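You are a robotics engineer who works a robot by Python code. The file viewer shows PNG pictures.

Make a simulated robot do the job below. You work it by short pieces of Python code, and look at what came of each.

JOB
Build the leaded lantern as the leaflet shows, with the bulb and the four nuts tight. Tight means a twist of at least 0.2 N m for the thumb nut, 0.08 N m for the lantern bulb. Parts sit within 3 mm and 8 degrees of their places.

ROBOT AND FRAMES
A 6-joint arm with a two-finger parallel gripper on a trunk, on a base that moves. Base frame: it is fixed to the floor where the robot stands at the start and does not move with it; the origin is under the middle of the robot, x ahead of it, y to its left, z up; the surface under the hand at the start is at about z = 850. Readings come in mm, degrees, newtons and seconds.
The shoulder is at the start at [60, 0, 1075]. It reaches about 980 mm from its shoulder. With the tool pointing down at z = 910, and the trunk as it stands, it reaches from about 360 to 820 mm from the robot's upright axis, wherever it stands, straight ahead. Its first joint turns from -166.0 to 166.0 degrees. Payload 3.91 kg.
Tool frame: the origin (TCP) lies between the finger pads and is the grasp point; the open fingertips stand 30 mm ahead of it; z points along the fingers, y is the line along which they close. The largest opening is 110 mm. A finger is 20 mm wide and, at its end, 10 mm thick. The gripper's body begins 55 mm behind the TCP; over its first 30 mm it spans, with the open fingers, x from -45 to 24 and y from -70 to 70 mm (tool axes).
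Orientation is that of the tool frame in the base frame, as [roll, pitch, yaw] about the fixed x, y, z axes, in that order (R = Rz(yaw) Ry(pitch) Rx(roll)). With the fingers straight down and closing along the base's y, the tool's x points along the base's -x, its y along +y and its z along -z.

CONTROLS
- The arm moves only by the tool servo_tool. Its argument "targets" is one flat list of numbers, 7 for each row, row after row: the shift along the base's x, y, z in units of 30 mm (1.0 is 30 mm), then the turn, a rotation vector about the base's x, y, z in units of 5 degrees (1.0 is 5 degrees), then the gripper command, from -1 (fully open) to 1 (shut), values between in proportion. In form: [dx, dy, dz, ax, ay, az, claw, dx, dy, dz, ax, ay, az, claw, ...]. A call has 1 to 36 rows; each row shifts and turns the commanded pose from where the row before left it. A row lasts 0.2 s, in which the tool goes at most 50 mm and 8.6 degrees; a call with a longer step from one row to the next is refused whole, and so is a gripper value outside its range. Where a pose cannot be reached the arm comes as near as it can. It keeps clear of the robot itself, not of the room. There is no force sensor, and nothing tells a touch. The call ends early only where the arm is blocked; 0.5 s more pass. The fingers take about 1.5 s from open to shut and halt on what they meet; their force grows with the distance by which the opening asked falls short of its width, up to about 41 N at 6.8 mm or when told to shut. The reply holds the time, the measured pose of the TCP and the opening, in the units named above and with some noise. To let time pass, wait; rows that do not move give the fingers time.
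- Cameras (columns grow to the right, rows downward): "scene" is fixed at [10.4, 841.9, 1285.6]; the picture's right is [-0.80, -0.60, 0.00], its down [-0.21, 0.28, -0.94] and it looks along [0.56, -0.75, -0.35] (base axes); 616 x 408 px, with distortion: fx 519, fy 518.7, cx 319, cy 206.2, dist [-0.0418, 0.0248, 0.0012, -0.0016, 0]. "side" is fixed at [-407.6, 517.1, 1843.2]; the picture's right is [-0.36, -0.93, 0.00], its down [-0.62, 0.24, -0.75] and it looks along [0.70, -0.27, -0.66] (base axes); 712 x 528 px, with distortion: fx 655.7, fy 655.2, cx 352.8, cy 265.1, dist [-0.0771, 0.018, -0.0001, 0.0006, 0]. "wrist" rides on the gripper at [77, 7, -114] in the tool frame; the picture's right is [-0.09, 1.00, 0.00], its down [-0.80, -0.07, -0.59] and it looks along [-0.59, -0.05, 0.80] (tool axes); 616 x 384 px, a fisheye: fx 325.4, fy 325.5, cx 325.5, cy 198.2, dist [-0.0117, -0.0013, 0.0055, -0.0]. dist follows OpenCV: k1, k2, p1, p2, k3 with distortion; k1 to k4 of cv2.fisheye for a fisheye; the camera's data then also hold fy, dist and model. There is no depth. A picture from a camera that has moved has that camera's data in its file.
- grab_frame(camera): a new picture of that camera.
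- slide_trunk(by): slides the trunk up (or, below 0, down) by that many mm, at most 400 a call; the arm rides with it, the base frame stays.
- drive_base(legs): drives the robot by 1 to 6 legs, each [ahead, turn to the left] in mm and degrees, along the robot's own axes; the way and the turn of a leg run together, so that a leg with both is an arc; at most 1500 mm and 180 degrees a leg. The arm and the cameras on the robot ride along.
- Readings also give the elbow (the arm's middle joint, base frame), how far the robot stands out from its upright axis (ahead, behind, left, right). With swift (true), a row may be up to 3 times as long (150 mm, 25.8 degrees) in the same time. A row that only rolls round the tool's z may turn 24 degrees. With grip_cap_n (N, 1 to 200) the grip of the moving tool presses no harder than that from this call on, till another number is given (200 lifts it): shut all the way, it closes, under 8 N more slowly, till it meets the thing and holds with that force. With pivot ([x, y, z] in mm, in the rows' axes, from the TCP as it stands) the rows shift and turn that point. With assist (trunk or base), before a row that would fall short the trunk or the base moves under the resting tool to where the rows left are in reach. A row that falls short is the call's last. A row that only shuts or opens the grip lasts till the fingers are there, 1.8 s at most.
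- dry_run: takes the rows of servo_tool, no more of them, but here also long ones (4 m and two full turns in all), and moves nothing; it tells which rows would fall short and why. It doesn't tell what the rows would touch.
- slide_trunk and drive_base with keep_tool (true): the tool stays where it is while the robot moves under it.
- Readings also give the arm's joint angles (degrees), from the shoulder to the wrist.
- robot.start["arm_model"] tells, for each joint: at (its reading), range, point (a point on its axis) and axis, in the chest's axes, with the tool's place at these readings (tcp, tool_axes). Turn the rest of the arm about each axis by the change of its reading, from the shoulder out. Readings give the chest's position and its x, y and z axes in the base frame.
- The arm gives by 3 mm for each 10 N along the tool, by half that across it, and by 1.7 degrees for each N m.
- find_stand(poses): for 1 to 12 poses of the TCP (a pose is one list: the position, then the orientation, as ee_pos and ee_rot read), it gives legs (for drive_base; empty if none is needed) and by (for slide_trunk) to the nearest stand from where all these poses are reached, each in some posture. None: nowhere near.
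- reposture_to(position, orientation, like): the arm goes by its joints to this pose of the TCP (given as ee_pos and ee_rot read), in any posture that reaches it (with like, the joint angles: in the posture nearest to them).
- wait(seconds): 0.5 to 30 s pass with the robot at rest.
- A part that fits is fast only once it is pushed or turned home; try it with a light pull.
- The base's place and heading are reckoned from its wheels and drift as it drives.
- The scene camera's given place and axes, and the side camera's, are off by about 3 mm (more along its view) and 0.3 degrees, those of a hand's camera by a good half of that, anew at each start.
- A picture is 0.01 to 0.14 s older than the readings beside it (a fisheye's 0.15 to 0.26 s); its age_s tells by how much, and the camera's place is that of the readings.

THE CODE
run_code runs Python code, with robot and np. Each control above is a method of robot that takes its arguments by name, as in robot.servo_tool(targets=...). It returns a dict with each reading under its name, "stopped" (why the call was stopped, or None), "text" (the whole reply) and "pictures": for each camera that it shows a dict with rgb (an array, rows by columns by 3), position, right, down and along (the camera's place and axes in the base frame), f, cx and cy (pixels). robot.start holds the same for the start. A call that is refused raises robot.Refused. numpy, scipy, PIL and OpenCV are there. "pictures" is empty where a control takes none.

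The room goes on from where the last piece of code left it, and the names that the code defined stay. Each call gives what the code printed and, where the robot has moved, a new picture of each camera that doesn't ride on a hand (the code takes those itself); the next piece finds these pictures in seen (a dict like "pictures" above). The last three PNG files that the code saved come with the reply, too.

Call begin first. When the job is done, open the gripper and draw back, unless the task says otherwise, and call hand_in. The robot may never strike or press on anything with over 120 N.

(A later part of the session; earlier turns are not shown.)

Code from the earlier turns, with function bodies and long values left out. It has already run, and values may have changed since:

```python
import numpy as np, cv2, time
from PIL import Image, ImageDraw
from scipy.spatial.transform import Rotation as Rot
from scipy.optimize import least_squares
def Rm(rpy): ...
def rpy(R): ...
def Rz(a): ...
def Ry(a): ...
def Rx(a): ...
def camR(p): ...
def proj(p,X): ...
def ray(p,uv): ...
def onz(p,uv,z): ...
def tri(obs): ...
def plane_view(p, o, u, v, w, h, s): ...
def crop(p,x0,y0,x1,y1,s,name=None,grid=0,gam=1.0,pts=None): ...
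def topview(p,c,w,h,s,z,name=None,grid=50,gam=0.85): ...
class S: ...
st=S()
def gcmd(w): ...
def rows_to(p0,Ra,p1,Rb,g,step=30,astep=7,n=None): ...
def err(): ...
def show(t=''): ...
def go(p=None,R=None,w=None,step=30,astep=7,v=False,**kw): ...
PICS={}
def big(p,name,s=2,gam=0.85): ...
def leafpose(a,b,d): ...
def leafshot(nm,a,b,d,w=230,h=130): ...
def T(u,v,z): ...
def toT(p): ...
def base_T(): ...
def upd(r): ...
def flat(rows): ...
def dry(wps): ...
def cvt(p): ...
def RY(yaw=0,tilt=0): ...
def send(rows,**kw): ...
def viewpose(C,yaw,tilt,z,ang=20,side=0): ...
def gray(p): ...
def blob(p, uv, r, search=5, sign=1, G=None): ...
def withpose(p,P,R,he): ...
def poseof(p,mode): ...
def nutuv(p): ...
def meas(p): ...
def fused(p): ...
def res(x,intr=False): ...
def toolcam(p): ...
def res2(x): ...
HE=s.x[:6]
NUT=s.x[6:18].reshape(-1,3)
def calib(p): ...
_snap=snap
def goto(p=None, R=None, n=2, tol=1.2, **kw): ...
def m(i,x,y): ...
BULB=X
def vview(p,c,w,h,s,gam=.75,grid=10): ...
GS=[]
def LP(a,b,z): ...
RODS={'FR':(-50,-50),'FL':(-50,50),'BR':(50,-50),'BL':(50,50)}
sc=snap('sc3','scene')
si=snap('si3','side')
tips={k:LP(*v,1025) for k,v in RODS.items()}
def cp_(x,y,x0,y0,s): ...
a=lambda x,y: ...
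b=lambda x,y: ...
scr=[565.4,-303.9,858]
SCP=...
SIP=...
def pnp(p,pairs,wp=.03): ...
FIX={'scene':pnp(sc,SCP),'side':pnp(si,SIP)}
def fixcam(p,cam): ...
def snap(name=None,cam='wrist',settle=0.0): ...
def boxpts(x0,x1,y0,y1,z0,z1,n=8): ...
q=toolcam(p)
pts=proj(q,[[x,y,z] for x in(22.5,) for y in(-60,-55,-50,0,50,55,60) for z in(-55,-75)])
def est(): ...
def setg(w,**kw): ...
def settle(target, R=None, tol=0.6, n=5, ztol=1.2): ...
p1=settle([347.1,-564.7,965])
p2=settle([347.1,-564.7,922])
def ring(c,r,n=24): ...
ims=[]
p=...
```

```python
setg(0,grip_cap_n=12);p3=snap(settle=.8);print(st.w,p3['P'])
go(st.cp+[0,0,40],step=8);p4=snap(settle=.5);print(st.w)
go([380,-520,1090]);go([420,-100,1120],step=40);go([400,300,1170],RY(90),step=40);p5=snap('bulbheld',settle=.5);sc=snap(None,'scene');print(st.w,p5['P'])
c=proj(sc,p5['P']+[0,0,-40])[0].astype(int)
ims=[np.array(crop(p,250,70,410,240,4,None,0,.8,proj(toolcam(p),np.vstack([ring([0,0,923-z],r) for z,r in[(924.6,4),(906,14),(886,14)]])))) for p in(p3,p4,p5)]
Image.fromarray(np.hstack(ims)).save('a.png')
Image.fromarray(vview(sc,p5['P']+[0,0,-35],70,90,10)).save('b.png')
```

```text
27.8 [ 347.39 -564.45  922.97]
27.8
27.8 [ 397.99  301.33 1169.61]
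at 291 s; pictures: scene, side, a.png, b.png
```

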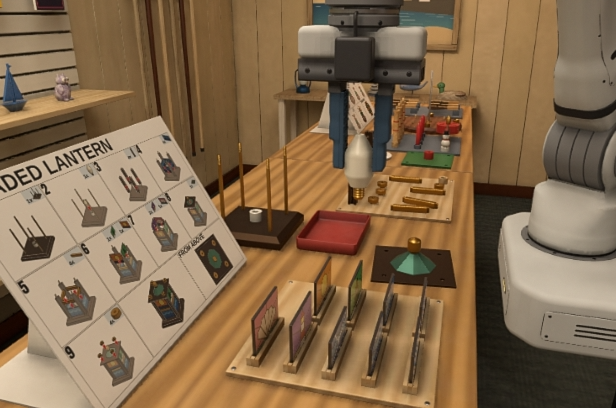

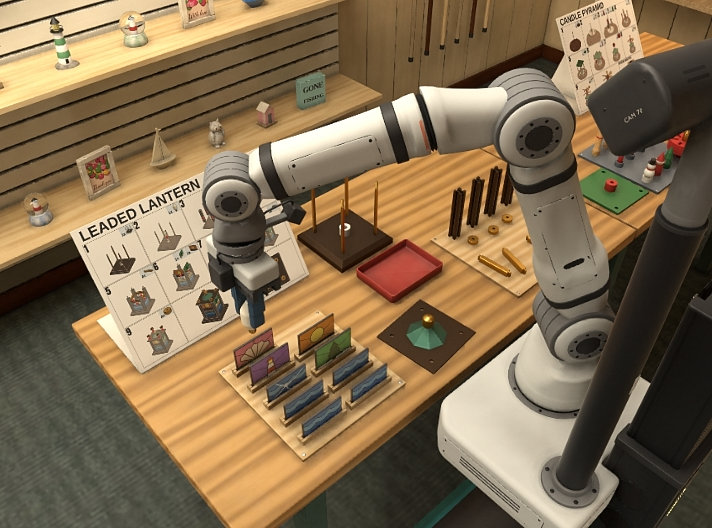

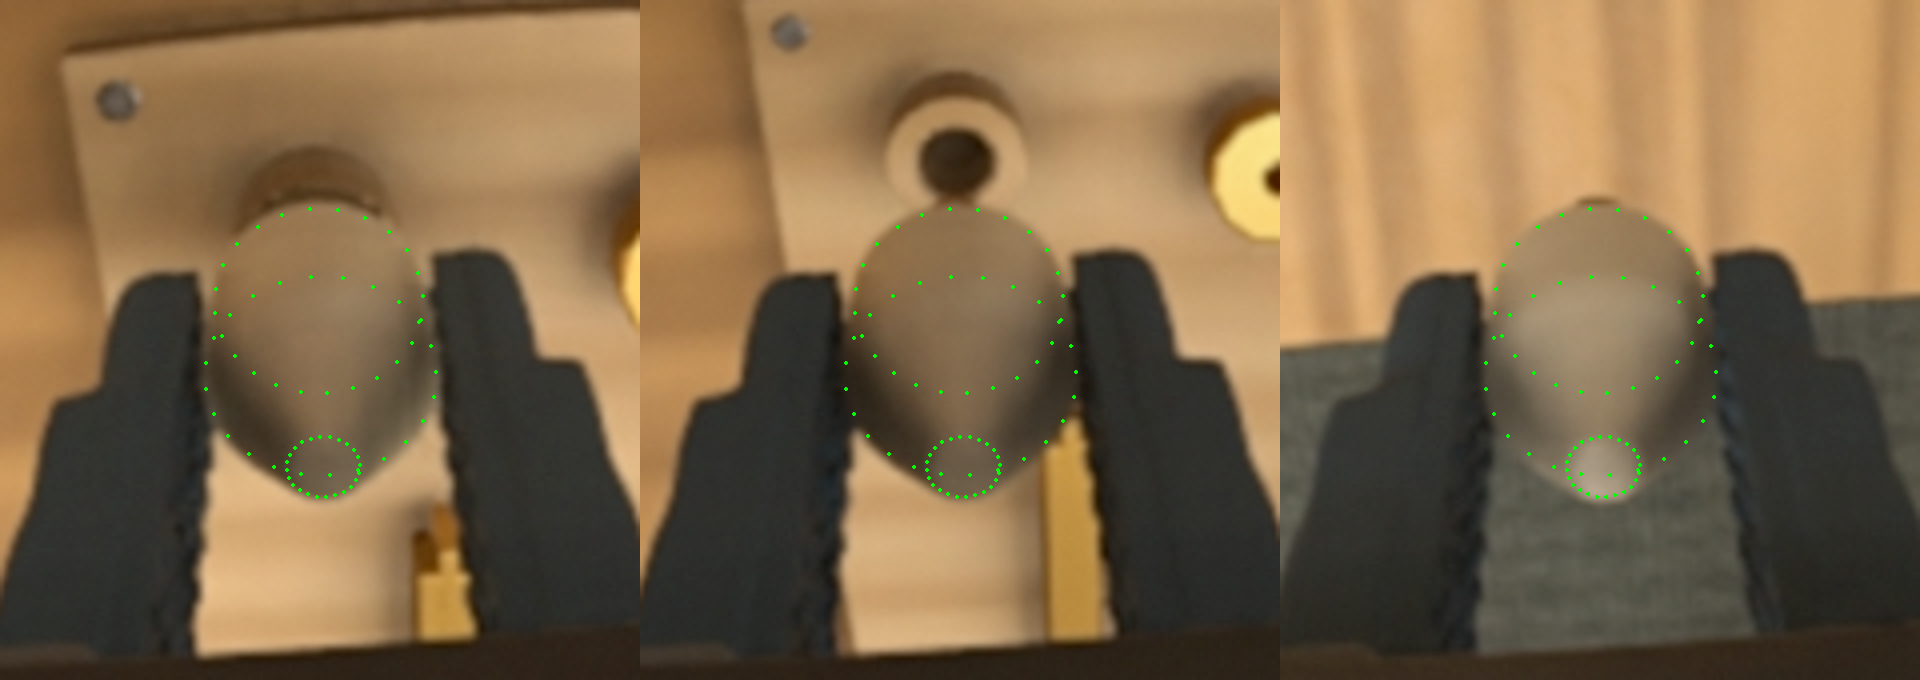

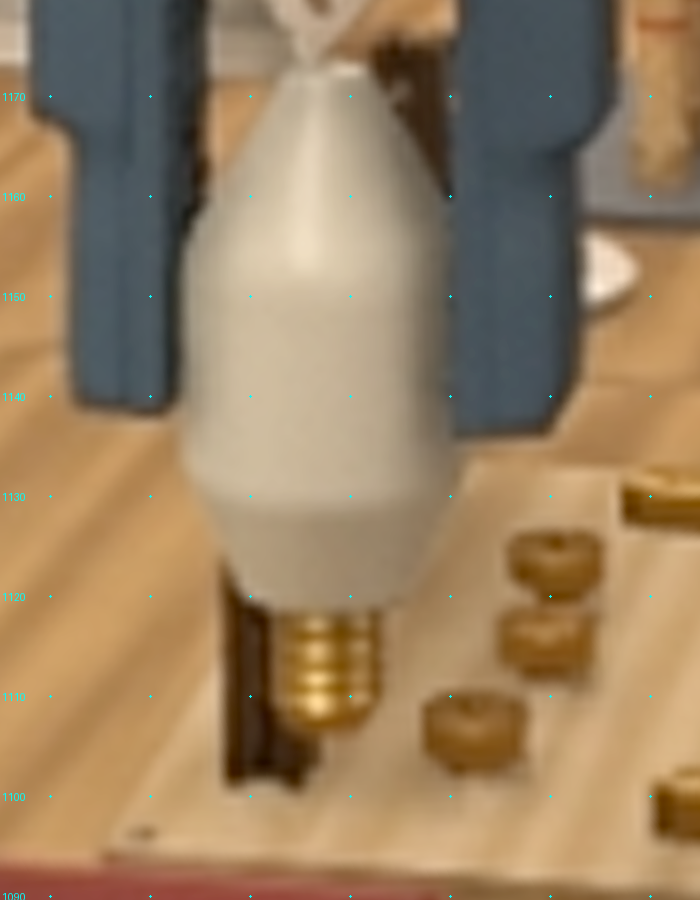

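```python
def fitcirc(p,c,r,sign,dr=2.0,G=None,n=48,keep=.8,arc=None):
    # fit circle centre on plane z=c[2]; sign=+1: brighter outside
    g=(gray(p) if G is None else G).astype(np.float32);c=np.array(c,float)
    a=np.linspace(0,2*np.pi,n,endpoint=False) if arc is None else np.radians(np.linspace(arc[0],arc[1],n))
    for it in range(3):
        t=np.arange(-dr,dr+.01,.1)
        X=c+(r+t)[None,:,None]*np.stack([np.cos(a),np.sin(a),0*a],1)[:,None,:]
        uv=proj(p,X.reshape(-1,3)).astype(np.float32)
        v=cv2.remap(g,uv[:,0].reshape(n,-1),uv[:,1].reshape(n,-1),cv2.INTER_CUBIC)
        d=sign*np.gradient(cv2.GaussianBlur(v,(0,0),sigmaX=3,sigmaY=.3),axis=1)
        pk=d.max(1);wt=np.clip(d-.6*pk[:,None],0,None);rr=r+(wt*t).sum(1)/(wt.sum(1)+1e-9)
        ok=pk>.35*np.percentile(pk,75)
        A=np.c_[np.cos(a),np.sin(a),np.ones(n)]
        s=least_squares(lambda x:(A@x-rr)[ok],[0,0,r],loss='soft_l1',f_scale=.15)
        c[:2]+=s.x[:2];r=s.x[2]
    return c,r,np.std(s.fun),ok.mean()
go([600,0,1170],RY(30),step=40);goto([705.4,-144.6,1120],RY(0),step=40)
SK=[]
goto([705.4,-144.6,992],step=20)
for yaw in(0,90,160):
    go(R=RY(yaw));p=snap(settle=.5);SK.append(p)
    print(yaw,p['P'],fitcirc(p,LP(0,0,895.4),6,1,G=p['rgb'][...,2]),st.q)
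ims=[np.array(crop(p,250,60,410,240,4,None,0,.8,proj(p,ring(LP(0,0,895.4),6)))) for p in SK]
Image.fromarray(np.hstack(ims)).save('a.png')
```

```text
0 [ 706.49 -146.19  993.42] (array([ 705.04, -144.72,  895.4 ]), np.float64(6.1681446683322125), np.float64(0.22466524230785087), np.float64(1.0)) [2.7, 37.0, 0.0, 86.5, 0.0, 56.3, -2.5]
90 [ 704.91 -143.84  993.45] (array([ 705.76, -143.16,  895.4 ]), np.float64(6.83921174767805), np.float64(0.21441371736618528), np.float64(1.0)) [2.6, 37.1, 0.0, 86.5, 0.1, 56.6, -92.0]
160 [ 704.88 -144.29  993.52] (array([ 705.74, -144.23,  895.4 ]), np.float64(6.249800371143507), np.float64(0.2570243702747763), np.float64(1.0)) [2.6, 37.1, 0.0, 86.5, 0.1, 56.6, -162.1]
at 304 s; pictures: scene, side, a.png
```

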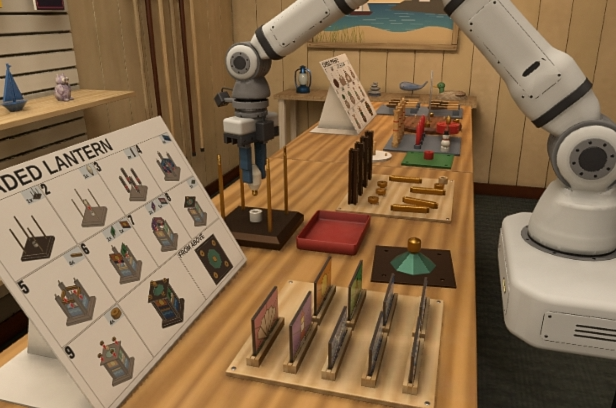

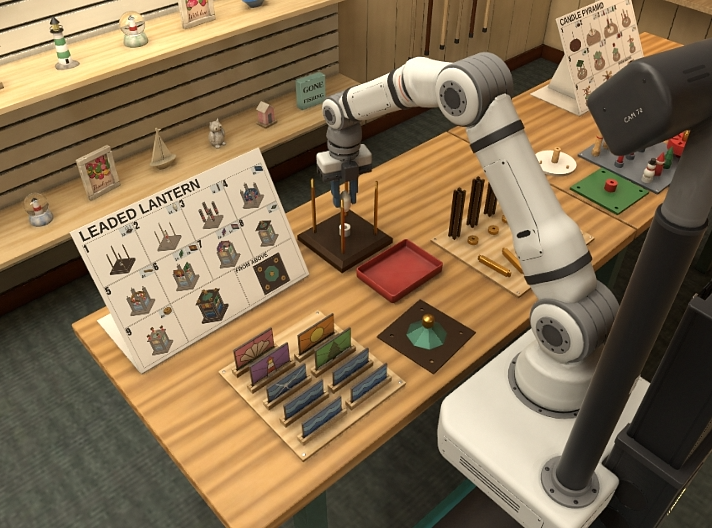

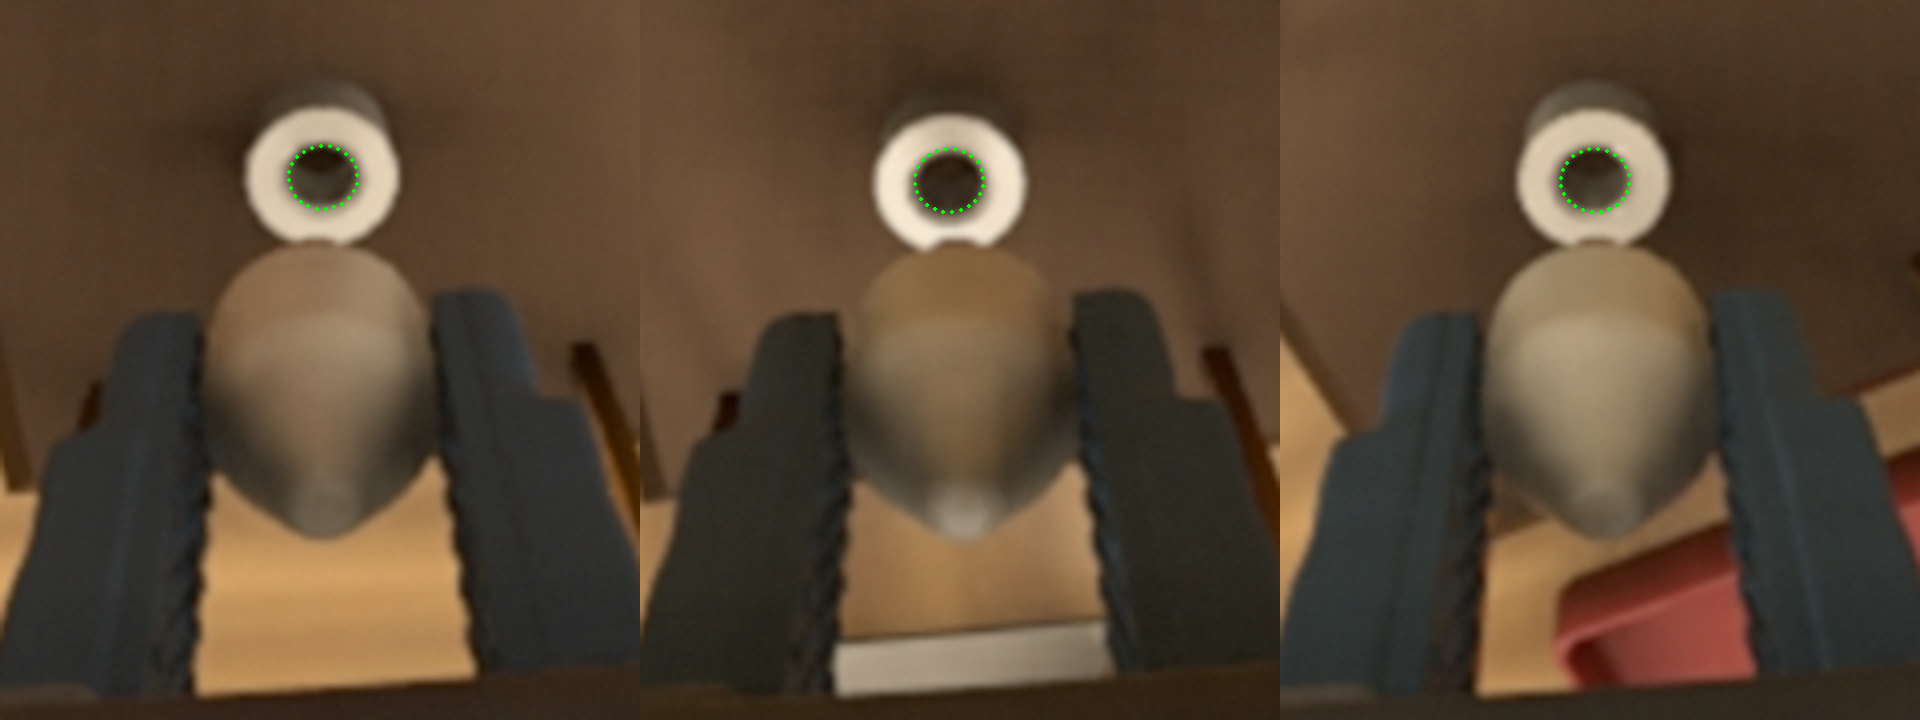

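```python
for p in SK: print(fitcirc(p,LP(0,0,895.4),13,-1,G=p['rgb'][...,2]))
SOCK=np.array([705.5,-144.4,895.4])
p=settle([705.5,-144.4,963],tol=.5);print(p['P'],st.cp)
ims=[]
for z in(960,958,956,954,952,950):
    go([705.5,-144.4,z],step=2);p=snap(settle=.5);print(z,p['P']-st.cp,st.w,Rot.from_matrix(p['R']@st.cR.T).as_rotvec(degrees=True))
    s_=snap(None,'scene');ims.append(np.array(crop(s_,235,175,275,230,8,None,0,.8)))
    if p['P'][2]-st.cp[2]>2.2:break
Image.fromarray(np.hstack(ims)).save('a.png');crop(p,250,60,410,240,4,'b.png')
```

```text
(array([ 705.46, -144.72,  895.4 ]), np.float64(13.063241023291788), np.float64(0.3567165518126807), np.float64(1.0))
(array([ 705.37, -143.63,  895.4 ]), np.float64(13.042561579341035), np.float64(0.3055296032278264), np.float64(0.9375))
(array([ 705.41, -144.32,  895.4 ]), np.float64(13.125824226511426), np.float64(0.42396586983195994), np.float64(0.9791666666666666))
[ 705.25 -144.77  963.59] [ 705.5 -144.4  963. ]
960 [-2.1  -0.21  0.46] 27.8 [0.07 0.23 0.05]
958 [-1.38 -0.03  0.46] 27.8 [0.07 0.22 0.09]
956 [-0.8  -0.3   0.11] 27.8 [0.05 0.24 0.1 ]
954 [-0.64  0.12  0.61] 27.8 [0.14 0.11 0.08]
952 [-1.01  0.51  1.1 ] 27.8 [0.21 0.07 0.07]
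950 [-0.89  0.58  3.02] 27.8 [0.11 0.07 0.01]
at 313 s; pictures: scene, side, a.png, b.png
```

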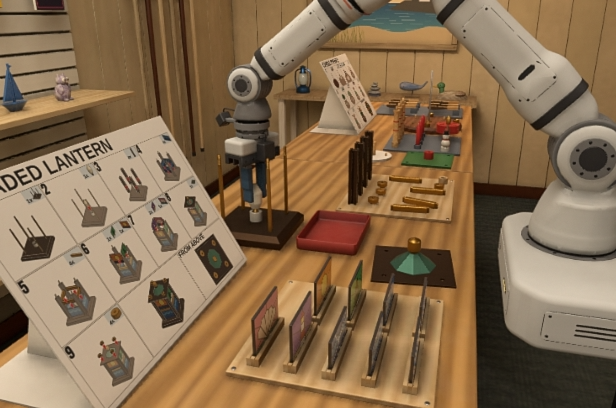

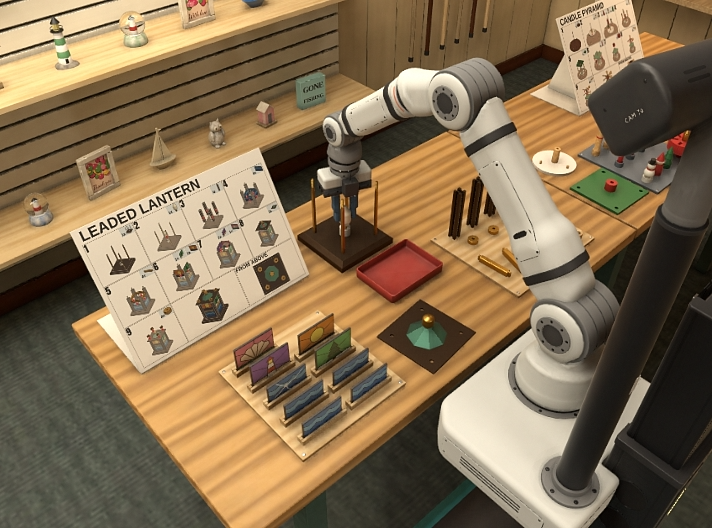

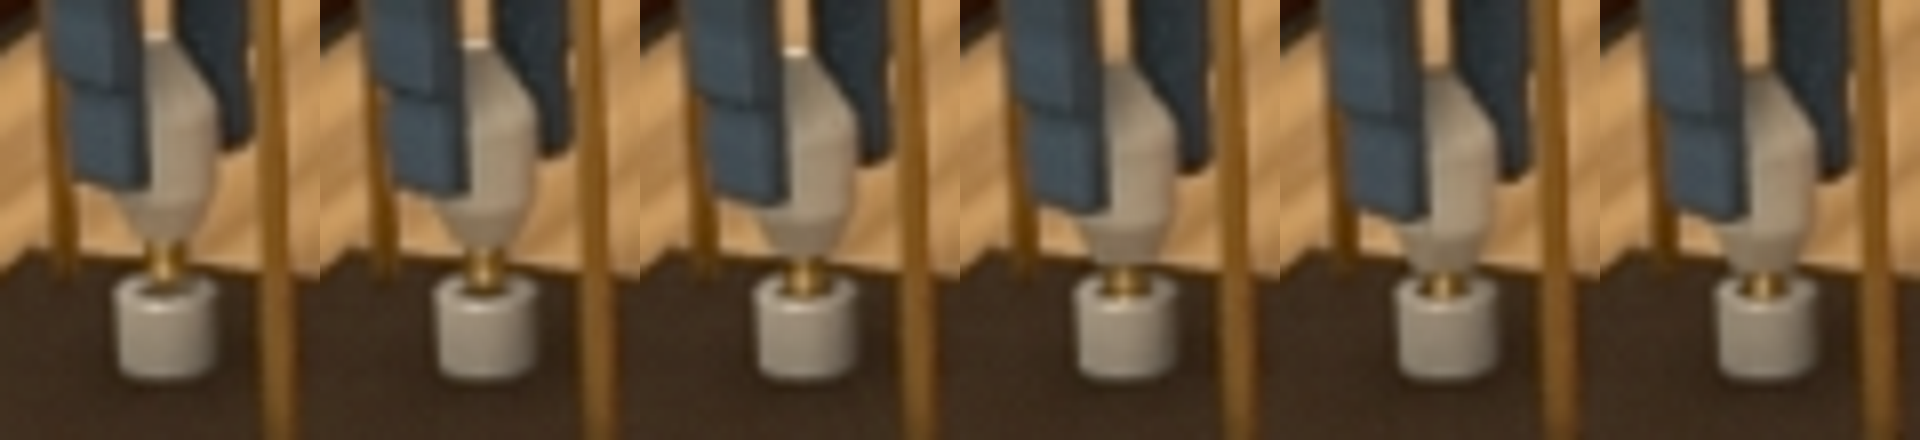

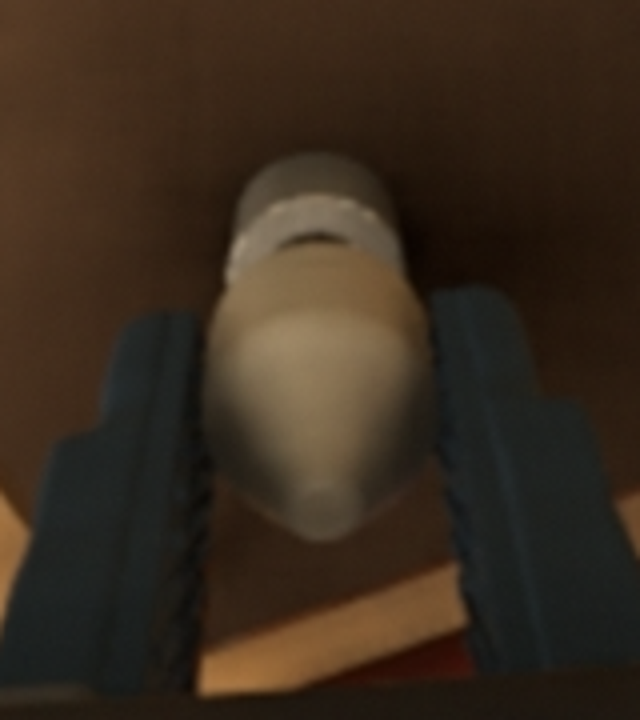

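```python
def yawof(R): x=-R[:,0];return np.degrees(np.arctan2(x[1],x[0]))
def turn(da,dz=0,astep=15,xy=None):
    P=st.cp+[0,0,dz]
    if xy is not None:P[:2]=xy
    n=int(np.ceil(abs(da)/astep));dp=(P-st.cp)/n
    return send([list(dp/30)+[0,0,da/n/5,st.g] for i in range(n)])
go([705.9,-144.5,951]);ims=[]
for i in range(8):
    turn(-40,0,8);p=snap(settle=.5);e=p['P']-st.cp
    print(round(yawof(st.cR)),p['P'],e,st.w,Rot.from_matrix(p['R']@st.cR.T).as_rotvec(degrees=True),st.q[6])
    s_=snap(None,'scene');ims.append(np.array(crop(s_,235,175,275,230,6,None,0,.8)))
    if e[2]<1.2: go(st.cp-[0,0,1.0])
Image.fromarray(np.hstack(ims)).save('a.png');crop(p,250,60,410,240,4,'b.png')
```

```text
120 [ 705.44 -143.76  952.24] [-0.46  0.74  1.24] 27.8 [ 0.13 -0.12  0.15] -122.3
80 [ 705.86 -143.21  952.67] [-0.04  1.29  1.67] 27.8 [ 0.33 -0.03  0.03] -82.3
40 [ 705.65 -144.83  952.2 ] [-0.25 -0.33  1.2 ] 27.8 [ 0.18 -0.32  0.08] -42.2
0 [ 705.17 -145.04  951.29] [-0.73 -0.54  1.29] 27.8 [ 0.06 -0.29  0.36] -2.3
-40 [ 705.86 -144.59  950.93] [-0.04 -0.09  0.93] 27.8 [ 0.01 -0.37 -0.06] 37.9
-80 [ 705.86 -145.34  950.29] [-0.04 -0.84  1.29] 27.8 [-0.11 -0.21  0.04] 78.0
-120 [ 704.49 -145.3   949.82] [-1.41 -0.8   0.82] 27.8 [-0.18 -0.21  0.25] 118.0
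-160 [ 704.14 -144.12  949.06] [-1.76  0.38  1.06] 27.8 [-0.13 -0.09  0.14] 158.0
at 330 s; pictures: scene, side, a.png, b.png
```

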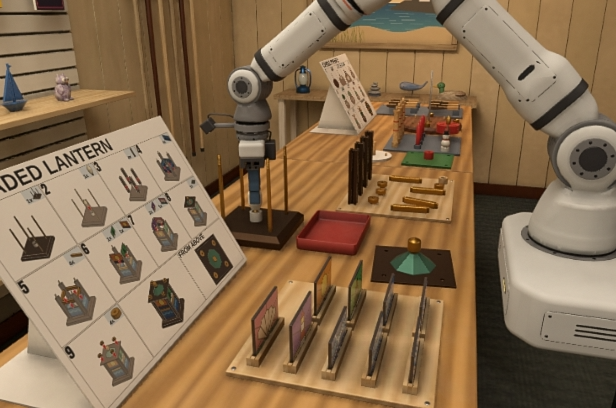

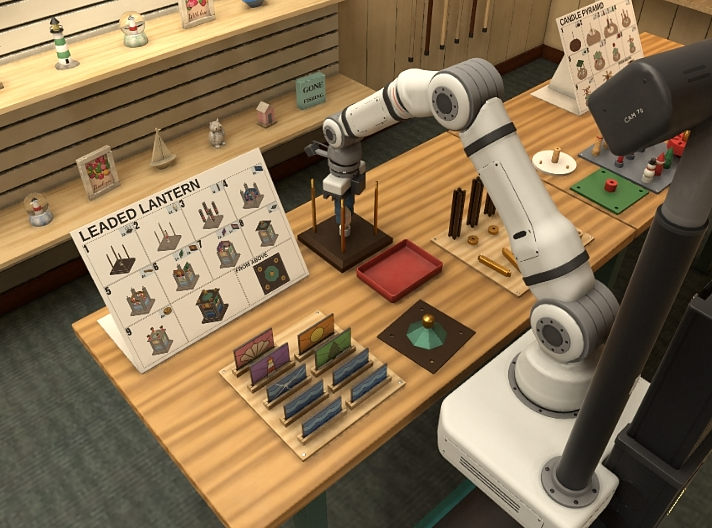

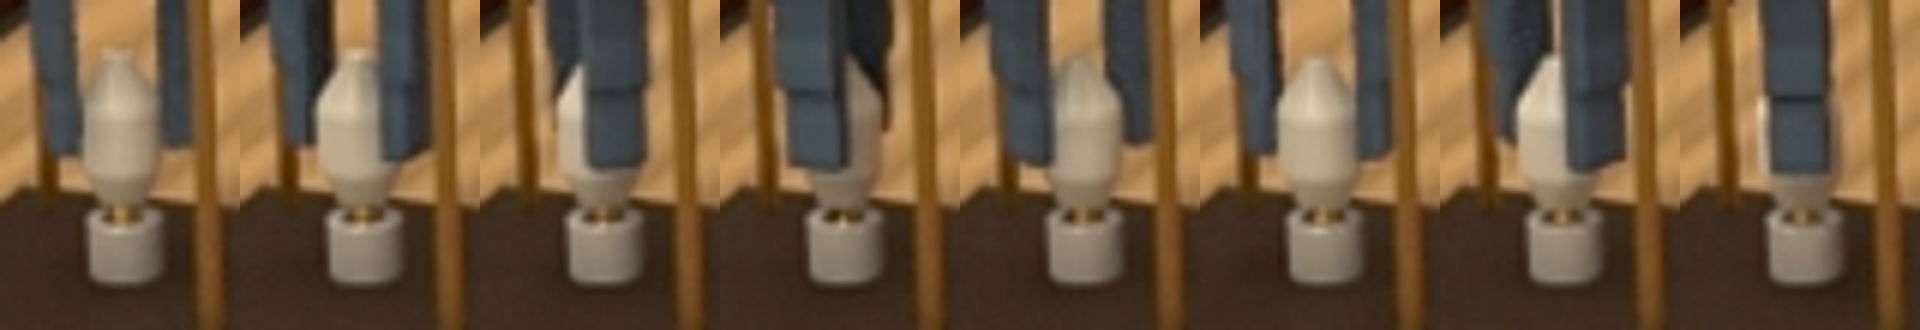

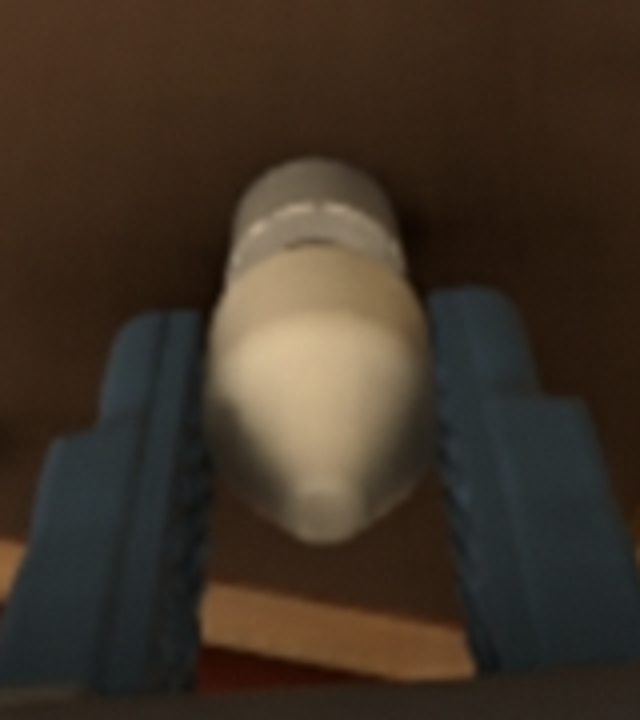

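```python
def bulbstroke(z0,steps=8,cap=12):
    setg(40);turn(320,z0-st.cp[2],20);p=settle([705.5,-144.4,z0],tol=.7);setg(0,grip_cap_n=cap);p=snap(settle=.5);print('regrip',p['P'],st.w)
    ims=[]
    for i in range(steps):
        turn(-40,-.45 if p['P'][2]-st.cp[2]<1.0 else 0,8);p=snap(settle=.5);e=p['P']-st.cp
        print(round(yawof(st.cR)),p['P'],e,st.w,Rot.from_matrix(p['R']@st.cR.T).as_rotvec(degrees=True),st.q[6])
        s_=snap(None,'scene');ims.append(np.array(crop(s_,235,175,275,230,6,None,0,.8)))
    Image.fromarray(np.hstack(ims)).save('a.png');crop(p,250,60,410,240,4,'b.png')
bulbstroke(948.5)
```

```text
regrip [ 705.24 -144.36  948.54] 27.6
120 [ 704.54 -144.99  948.46] [-0.96 -0.59  0.41] 27.6 [ 0.02  0.16 -0.01] -122.1
80 [ 704.63 -145.2   947.99] [-0.87 -0.8   0.39] 27.6 [0.19 0.16 0.02] -82.2
40 [ 705.16 -144.5   947.95] [-0.34 -0.1   0.8 ] 27.6 [ 0.19  0.04 -0.05] -42.2
0 [ 705.18 -144.43  947.8 ] [-0.32 -0.03  1.1 ] 27.6 [ 0.08 -0.3  -0.1 ] -2.0
-40 [ 705.3  -143.88  946.99] [-0.2   0.52  0.29] 27.6 [ 0.17  0.06 -0.11] 37.9
-80 [ 704.88 -143.55  946.81] [-0.62  0.85  0.56] 27.6 [ 0.13 -0.02 -0.11] 78.0
-120 [ 705.79 -144.46  946.78] [ 0.29 -0.06  0.98] 27.6 [ 0.09 -0.05 -0.13] 118.0
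-160 [ 705.97 -144.8   946.82] [ 0.47 -0.4   1.47] 27.6 [-0.05  0.01  0.06] 158.0
at 353 s; pictures: scene, side, a.png, b.png
```

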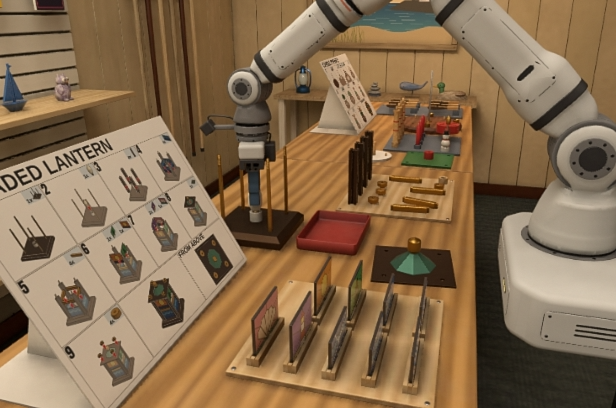

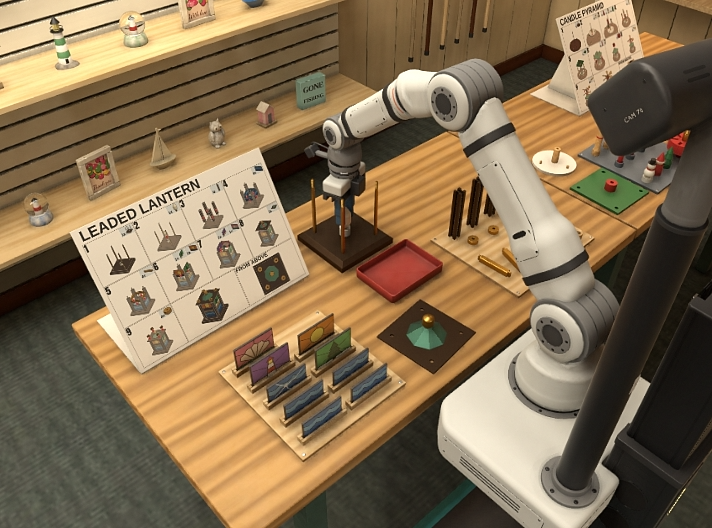

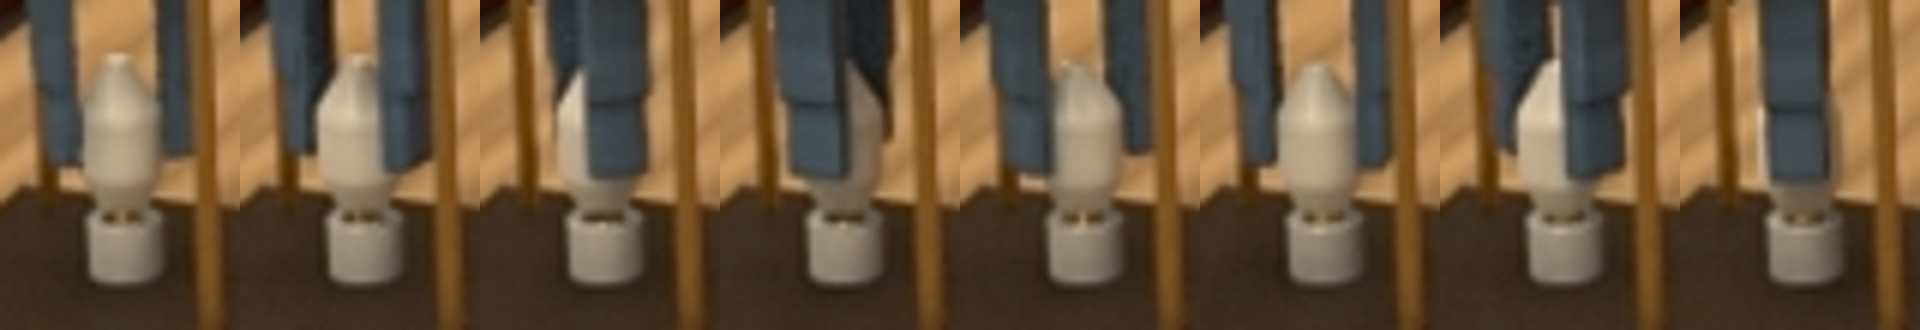

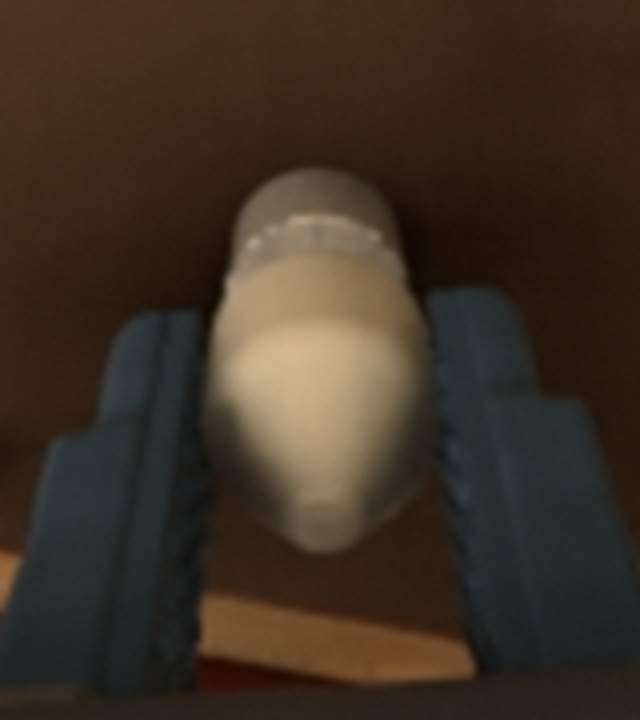

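```python
GM=np.zeros((384,616),np.uint8);GM[5:380,5:611]=255
cv2.fillPoly(GM,[np.array([[85,384],[108,275],[128,228],[190,135],[260,75],[400,70],[470,118],[535,205],[560,262],[595,340],[595,384]])],0)
cv2.fillPoly(GM,[np.array([[0,0],[45,0],[0,70]])],0)
def relpose(a,b,zp=855):
    ga=cv2.cvtColor(a['rgb'],cv2.COLOR_RGB2GRAY);gb=cv2.cvtColor(b['rgb'],cv2.COLOR_RGB2GRAY)
    gb=np.clip(gb*(ga[GM>0].mean()/gb[GM>0].mean()),0,255).astype(np.uint8)
    f=cv2.goodFeaturesToTrack(ga,200,.01,6,mask=GM,blockSize=5)
    g,ok,_=cv2.calcOpticalFlowPyrLK(ga,gb,f,None,winSize=(13,13),maxLevel=1,criteria=(3,50,.001))
    ok=ok.ravel()>0;f=f[ok,0];g=g[ok,0]
    d=ray(a,f);t=np.where(d[:,2]<-.05,(zp-a['position'][2])/np.minimum(d[:,2],-.05),2000);t=np.where(t>700,1500,t)
    X=a['position']+d*t[:,None]
    def r(x): return (proj(withpose(a,a['P']+x[:3],Rot.from_rotvec(x[3:],degrees=True).as_matrix()@a['R'],HE),X)-g).ravel()
    s=least_squares(r,np.zeros(6),loss='soft_l1',f_scale=.1)
    return s.x,len(f),np.median(abs(s.fun))
def avgsnap(cam='wrist',n=3):
    ps=[snap(None,cam,settle=.5) for i in range(n)];p=dict(ps[-1]);p['rgb']=np.mean([q['rgb'] for q in ps],0).round().astype(np.uint8);return p
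def release(w):
    a=avgsnap();setg(w);b=avgsnap();x,n,m_=relpose(a,b)
    print('spring-back',x,n,round(m_,3),'torque~%.3f'%(-x[5]/1.7),'yaw read',yawof(a['R']),yawof(b['R']));return a,b
def bulbtop():
    s_=avgsnap('scene',3);return s_
a,b=release(40);turn(260,0,20);BS=[bulbtop()];turn(60,0,20)
def stroke2(z0,dz,cap=12):
    p=settle([705.5,-144.4,z0],tol=.7);setg(0,grip_cap_n=cap);p=snap(settle=.5);print('regrip',p['P'],st.w)
    for i in range(4):
        turn(-80,dz/4,8);p=snap(settle=.5);e=p['P']-st.cp
        print(round(yawof(st.cR)),p['P'],e,st.w,Rot.from_matrix(p['R']@st.cR.T).as_rotvec(degrees=True),st.q[6])
    release(40);turn(260,0,20);BS.append(bulbtop());turn(60,0,20)
    Image.fromarray(np.hstack([np.array(crop(s_,240,178,270,225,14,None,5,.8)) for s_ in BS[-4:]])).save('a.png')
stroke2(947.5,-2.2)
```

```text
spring-back [ 0.46  0.01 -0.54  0.02  0.03  0.  ] 164 0.084 torque~-0.001 yaw read -160.04190435242774 -160.03835726631615
regrip [ 704.53 -144.37  947.12] 27.1
80 [ 705.03 -144.52  946.25] [-0.47 -0.12 -0.7 ] 27.1 [ 0.27 -0.11  0.01] -82.2
0 [ 705.31 -143.81  945.88] [-0.19  0.59 -0.52] 27.1 [ 0.07  0.03 -0.09] -2.0
-80 [ 705.   -144.5   945.81] [-0.5  -0.1  -0.04] 27.1 [-0.07 -0.22 -0.2 ] 78.2
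-160 [ 705.35 -144.05  944.16] [-0.15  0.35 -1.14] 27.1 [-0.14  0.28 -0.12] 158.3
spring-back [ 0.33  0.01 -1.96  0.04  0.05 -0.  ] 158 0.193 torque~0.001 yaw read -160.13959566277143 -160.1063403866057
at 387 s; pictures: scene, side, a.png
```

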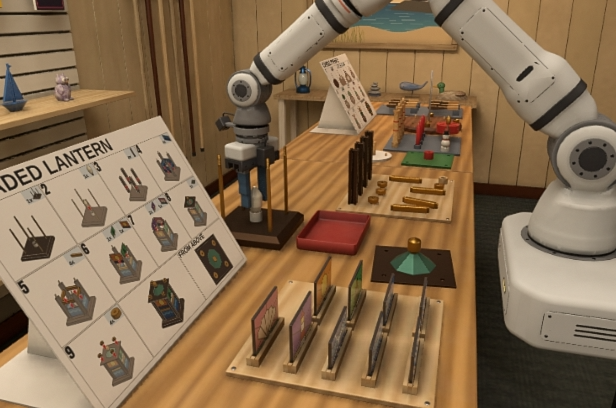

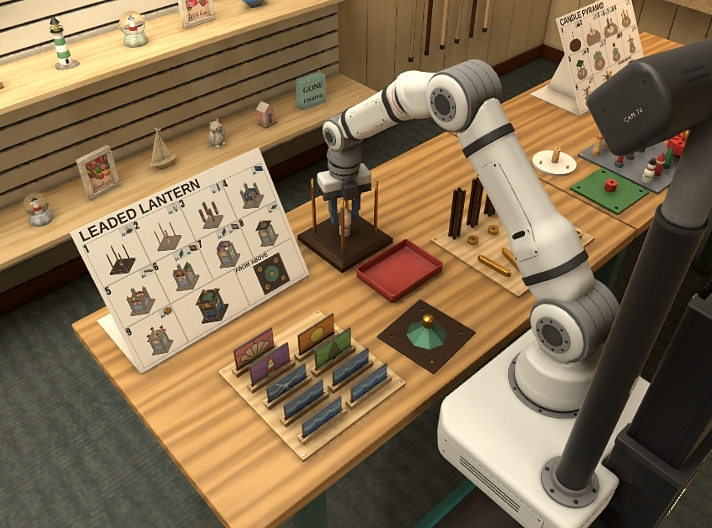

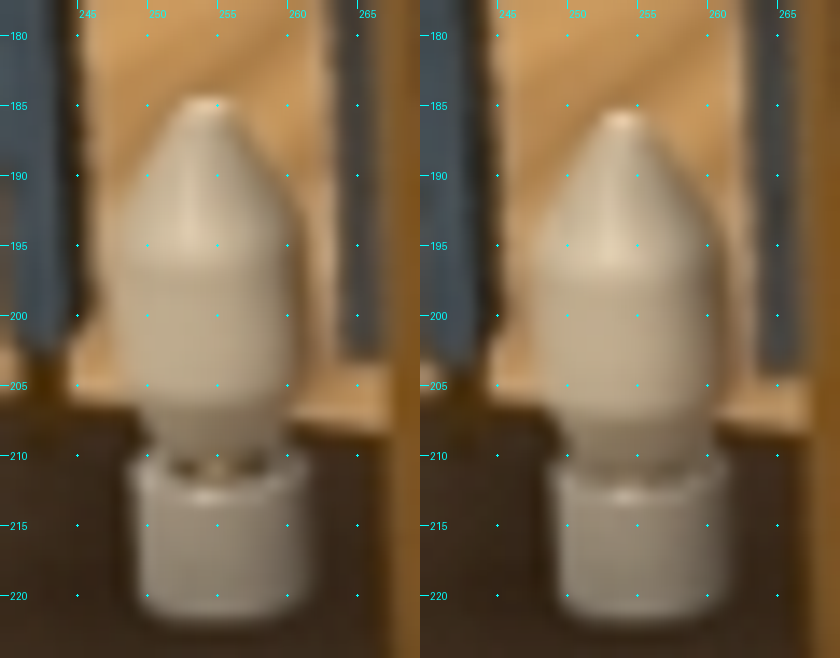

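```python
stroke2(944.5,-1.0,cap=10)
```

```text
regrip [ 704.45 -145.33  944.27] 27.7
80 [ 704.99 -144.94  942.82] [-0.51 -0.54 -1.43] 27.7 [-0.14 -0.04 -0.03] -81.9
0 [ 704.54 -144.95  943.43] [-0.96 -0.55 -0.57] 27.6 [ 0.04 -0.19  0.3 ] -2.3
-80 [ 705.61 -145.1   944.11] [ 0.11 -0.7   0.36] 27.7 [ 0.15 -0.21  0.16] 77.6
-160 [ 704.26 -145.12  943.61] [-1.24 -0.72  0.11] 27.8 [0.13 0.27 0.15] 157.7
spring-back [ 1.28 -1.43  0.13 -0.02 -0.    0.03] 156 0.175 torque~-0.017 yaw read -159.85238709537478 -159.88249057641056
at 416 s; pictures: scene, side, a.png
```

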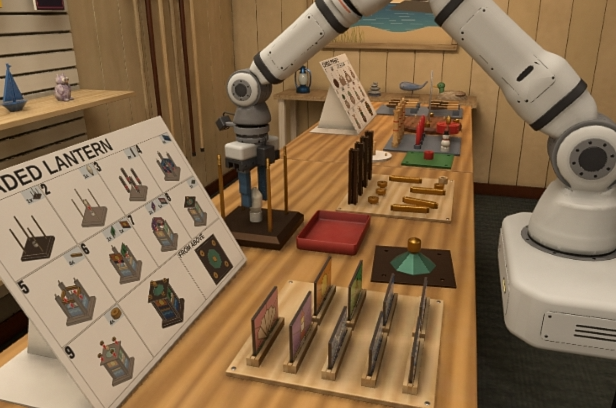

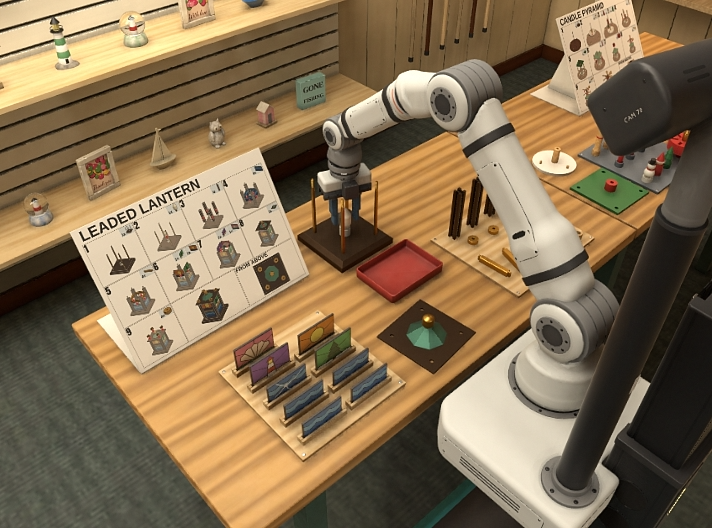

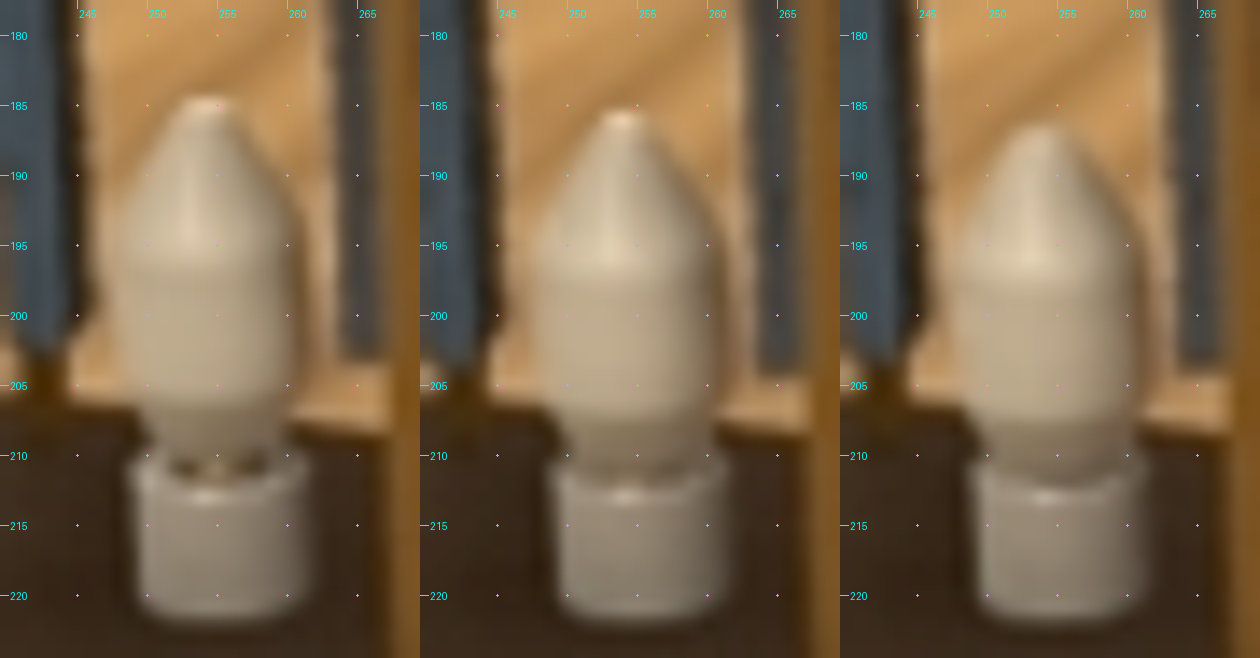

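```python
def lag(n=10,da=-4):
    o=[]
    for i in range(n):
        turn(da,0,4);p=snap();e=Rot.from_matrix(p['R']@st.cR.T).as_rotvec(degrees=True)[2];q=snap(settle=.5);x,_,_=relpose(p,q)
        o.append((e,x[5]))
    o=np.array(o);print(o[:,0],o[:,1],'mean %.3f +- %.3f'%(o[:,0].mean(),o[:,0].std()/n**.5));return o[:,0].mean()
f0=lag();setg(0,grip_cap_n=14);print(st.w);f1=lag();release(40);f2=lag()
print('torque',(f1-(f0+f2)/2)/1.7,yawof(st.cR))
turn(100-yawof(st.cR));BS.append(bulbtop())
Image.fromarray(np.hstack([np.array(crop(s_,240,178,270,225,14,None,5,.8)) for s_ in BS[-3:]])).save('a.png')
d=cv2.absdiff(BS[-1]['rgb'],PICS['sc3']['rgb']);crop(np.clip(d.astype(int)*4,0,255).astype(np.uint8),200,130,320,260,6,'b.png')
```

```text
[-0.1  -0.06  0.1   0.   -0.18  0.02 -0.   -0.05  0.11 -0.1 ] [-0.37 -1.53 -0.28 -0.57 -0.63 -0.89 -1.56 -0.76 -0.36 -0.8 ] mean -0.027 +- 0.027
27.5
[0.24 0.59 0.29 0.53 0.4  0.41 0.3  0.22 0.44 0.42] [-1.52 -1.46 -1.66 -1.41 -1.17 -1.14 -0.24 -0.3  -0.28 -0.28] mean 0.384 +- 0.036
spring-back [-0.91 -0.42 -0.25  0.04 -0.05 -0.07] 158 0.169 torque~0.039 yaw read 80.03785813714734 80.03286539037286
[ 0.04  0.12 -0.22 -0.13  0.08  0.   -0.21  0.05 -0.02 -0.06] [-1.53 -0.29 -0.64 -0.28 -0.26 -1.41 -1.42 -1.47 -0.82 -1.3 ] mean -0.035 +- 0.035
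torque 0.2444953945083439 39.99999999999994
at 456 s; pictures: scene, side, a.png, b.png
```

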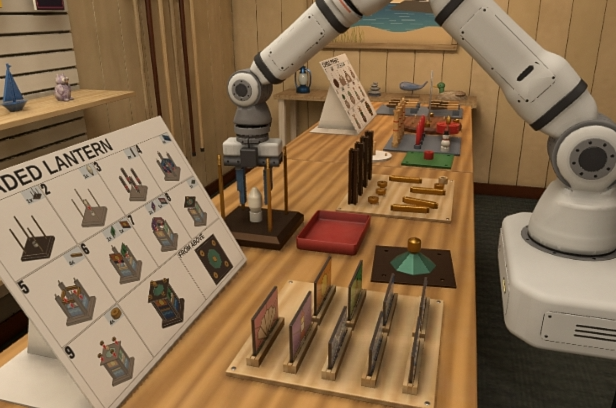

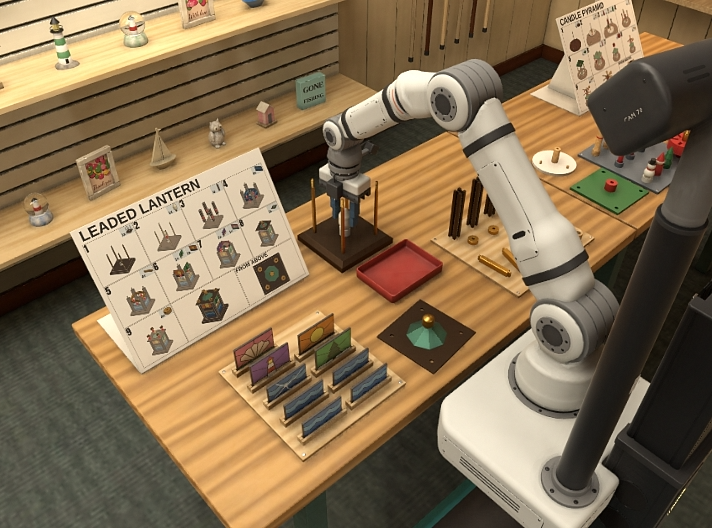

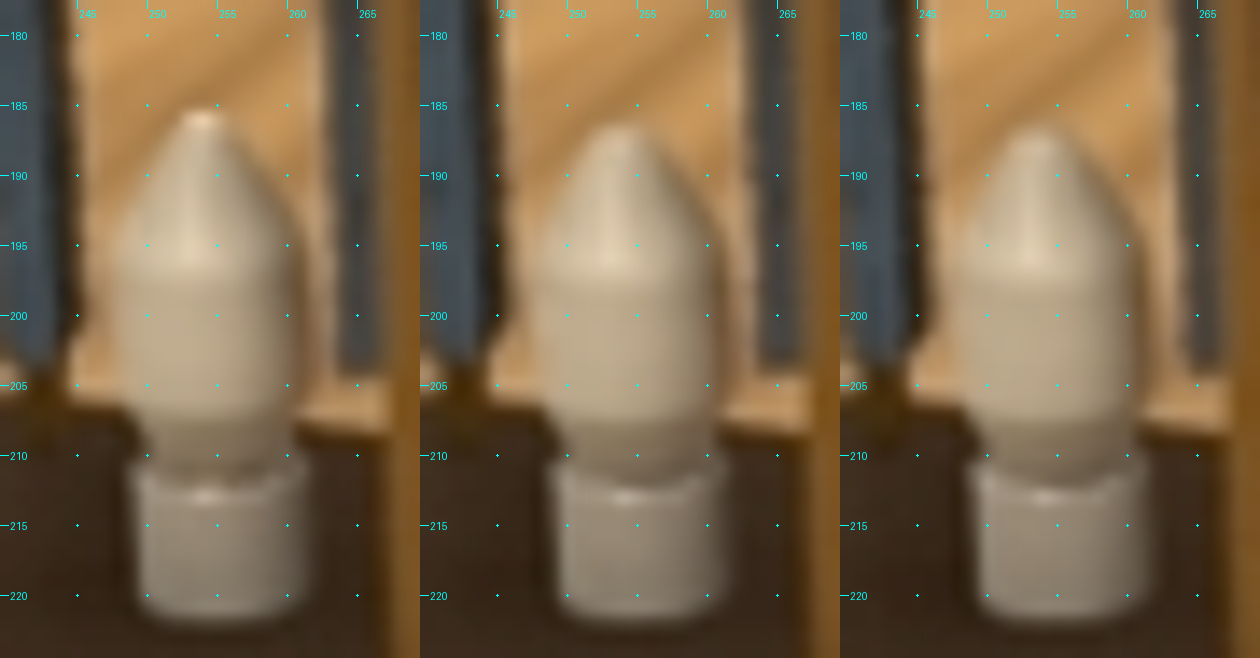

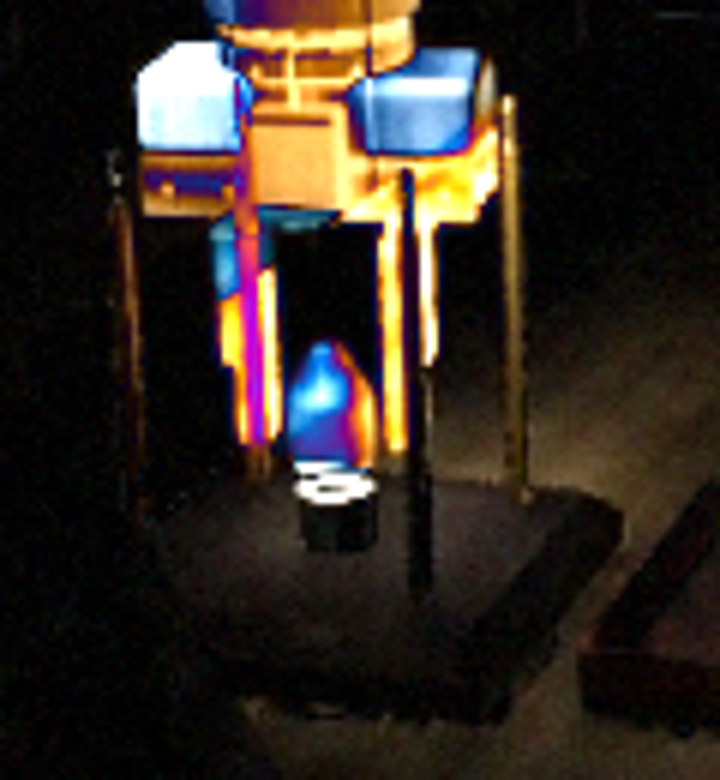

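```python
turn(-100,0,15);go([705.4,-144.4,1090],step=15);go([600,-400,1090],RY(0),w=110,step=40)
PV=[]
for P,yaw in [((560,-425,1040),0),((590,-365,1040),0),((590,-485,1040),0),((590,-545,1040),0),((545,-440,1040),90),((545,-440,1040),-90)]:
    goto(P,RY(yaw));p=snap(settle=.5);PV.append(p);show()
ims=[(255*(p['rgb'][:230,100:560]/255.)**.55).astype(np.uint8) for p in PV]
Image.fromarray(np.vstack([np.hstack(ims[i:i+2]) for i in range(0,6,2)])).resize((1840,1380),Image.BICUBIC).save('a.png')
```

```text
p [ 560.26 -427.11 1040.4 ] e [ 0.2  -1.47  0.02] a [-0.2 -0.2  0.1] w 109.4 q [ 34  27   0  96   0  57 -34] t 463.2
 p [ 588.46 -367.15 1040.  ] e [-1.27 -1.52 -0.07] a [-0.3 -0.2 -0. ] w 109.4 q [ 27  26   0  97   0  56 -27] t 464.6
 p [ 590.68 -483.64 1038.7 ] e [ 0.34  0.77 -0.86] a [-0.3 -0.2 -0. ] w 109.4 q [ 37  34   0  83   0  62 -37] t 466.4
 p [ 590.1 -546.8 1041.2] e [ 0.23 -1.4   0.94] a [-0.3 -0.2 -0. ] w 109.4 q [ 42  40   0  73   0  66 -41] t 467.9
 p [ 545.11 -439.9  1039.4 ] e [ 0.3   0.18 -0.69] a [ 0.1 -0.2 -0.2] w 109.4 q [  36   26    0   97    0   57 -126] t 471.4
 p [ 545.13 -437.65 1039.3 ] e [ 0.12  0.9  -0.69] a [  -0.69   -0.31 -132.4 ] w 109.4 q [  36   26    0   97   -1   57 -172] t 473.9
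at 474 s; pictures: scene, side, a.png
```

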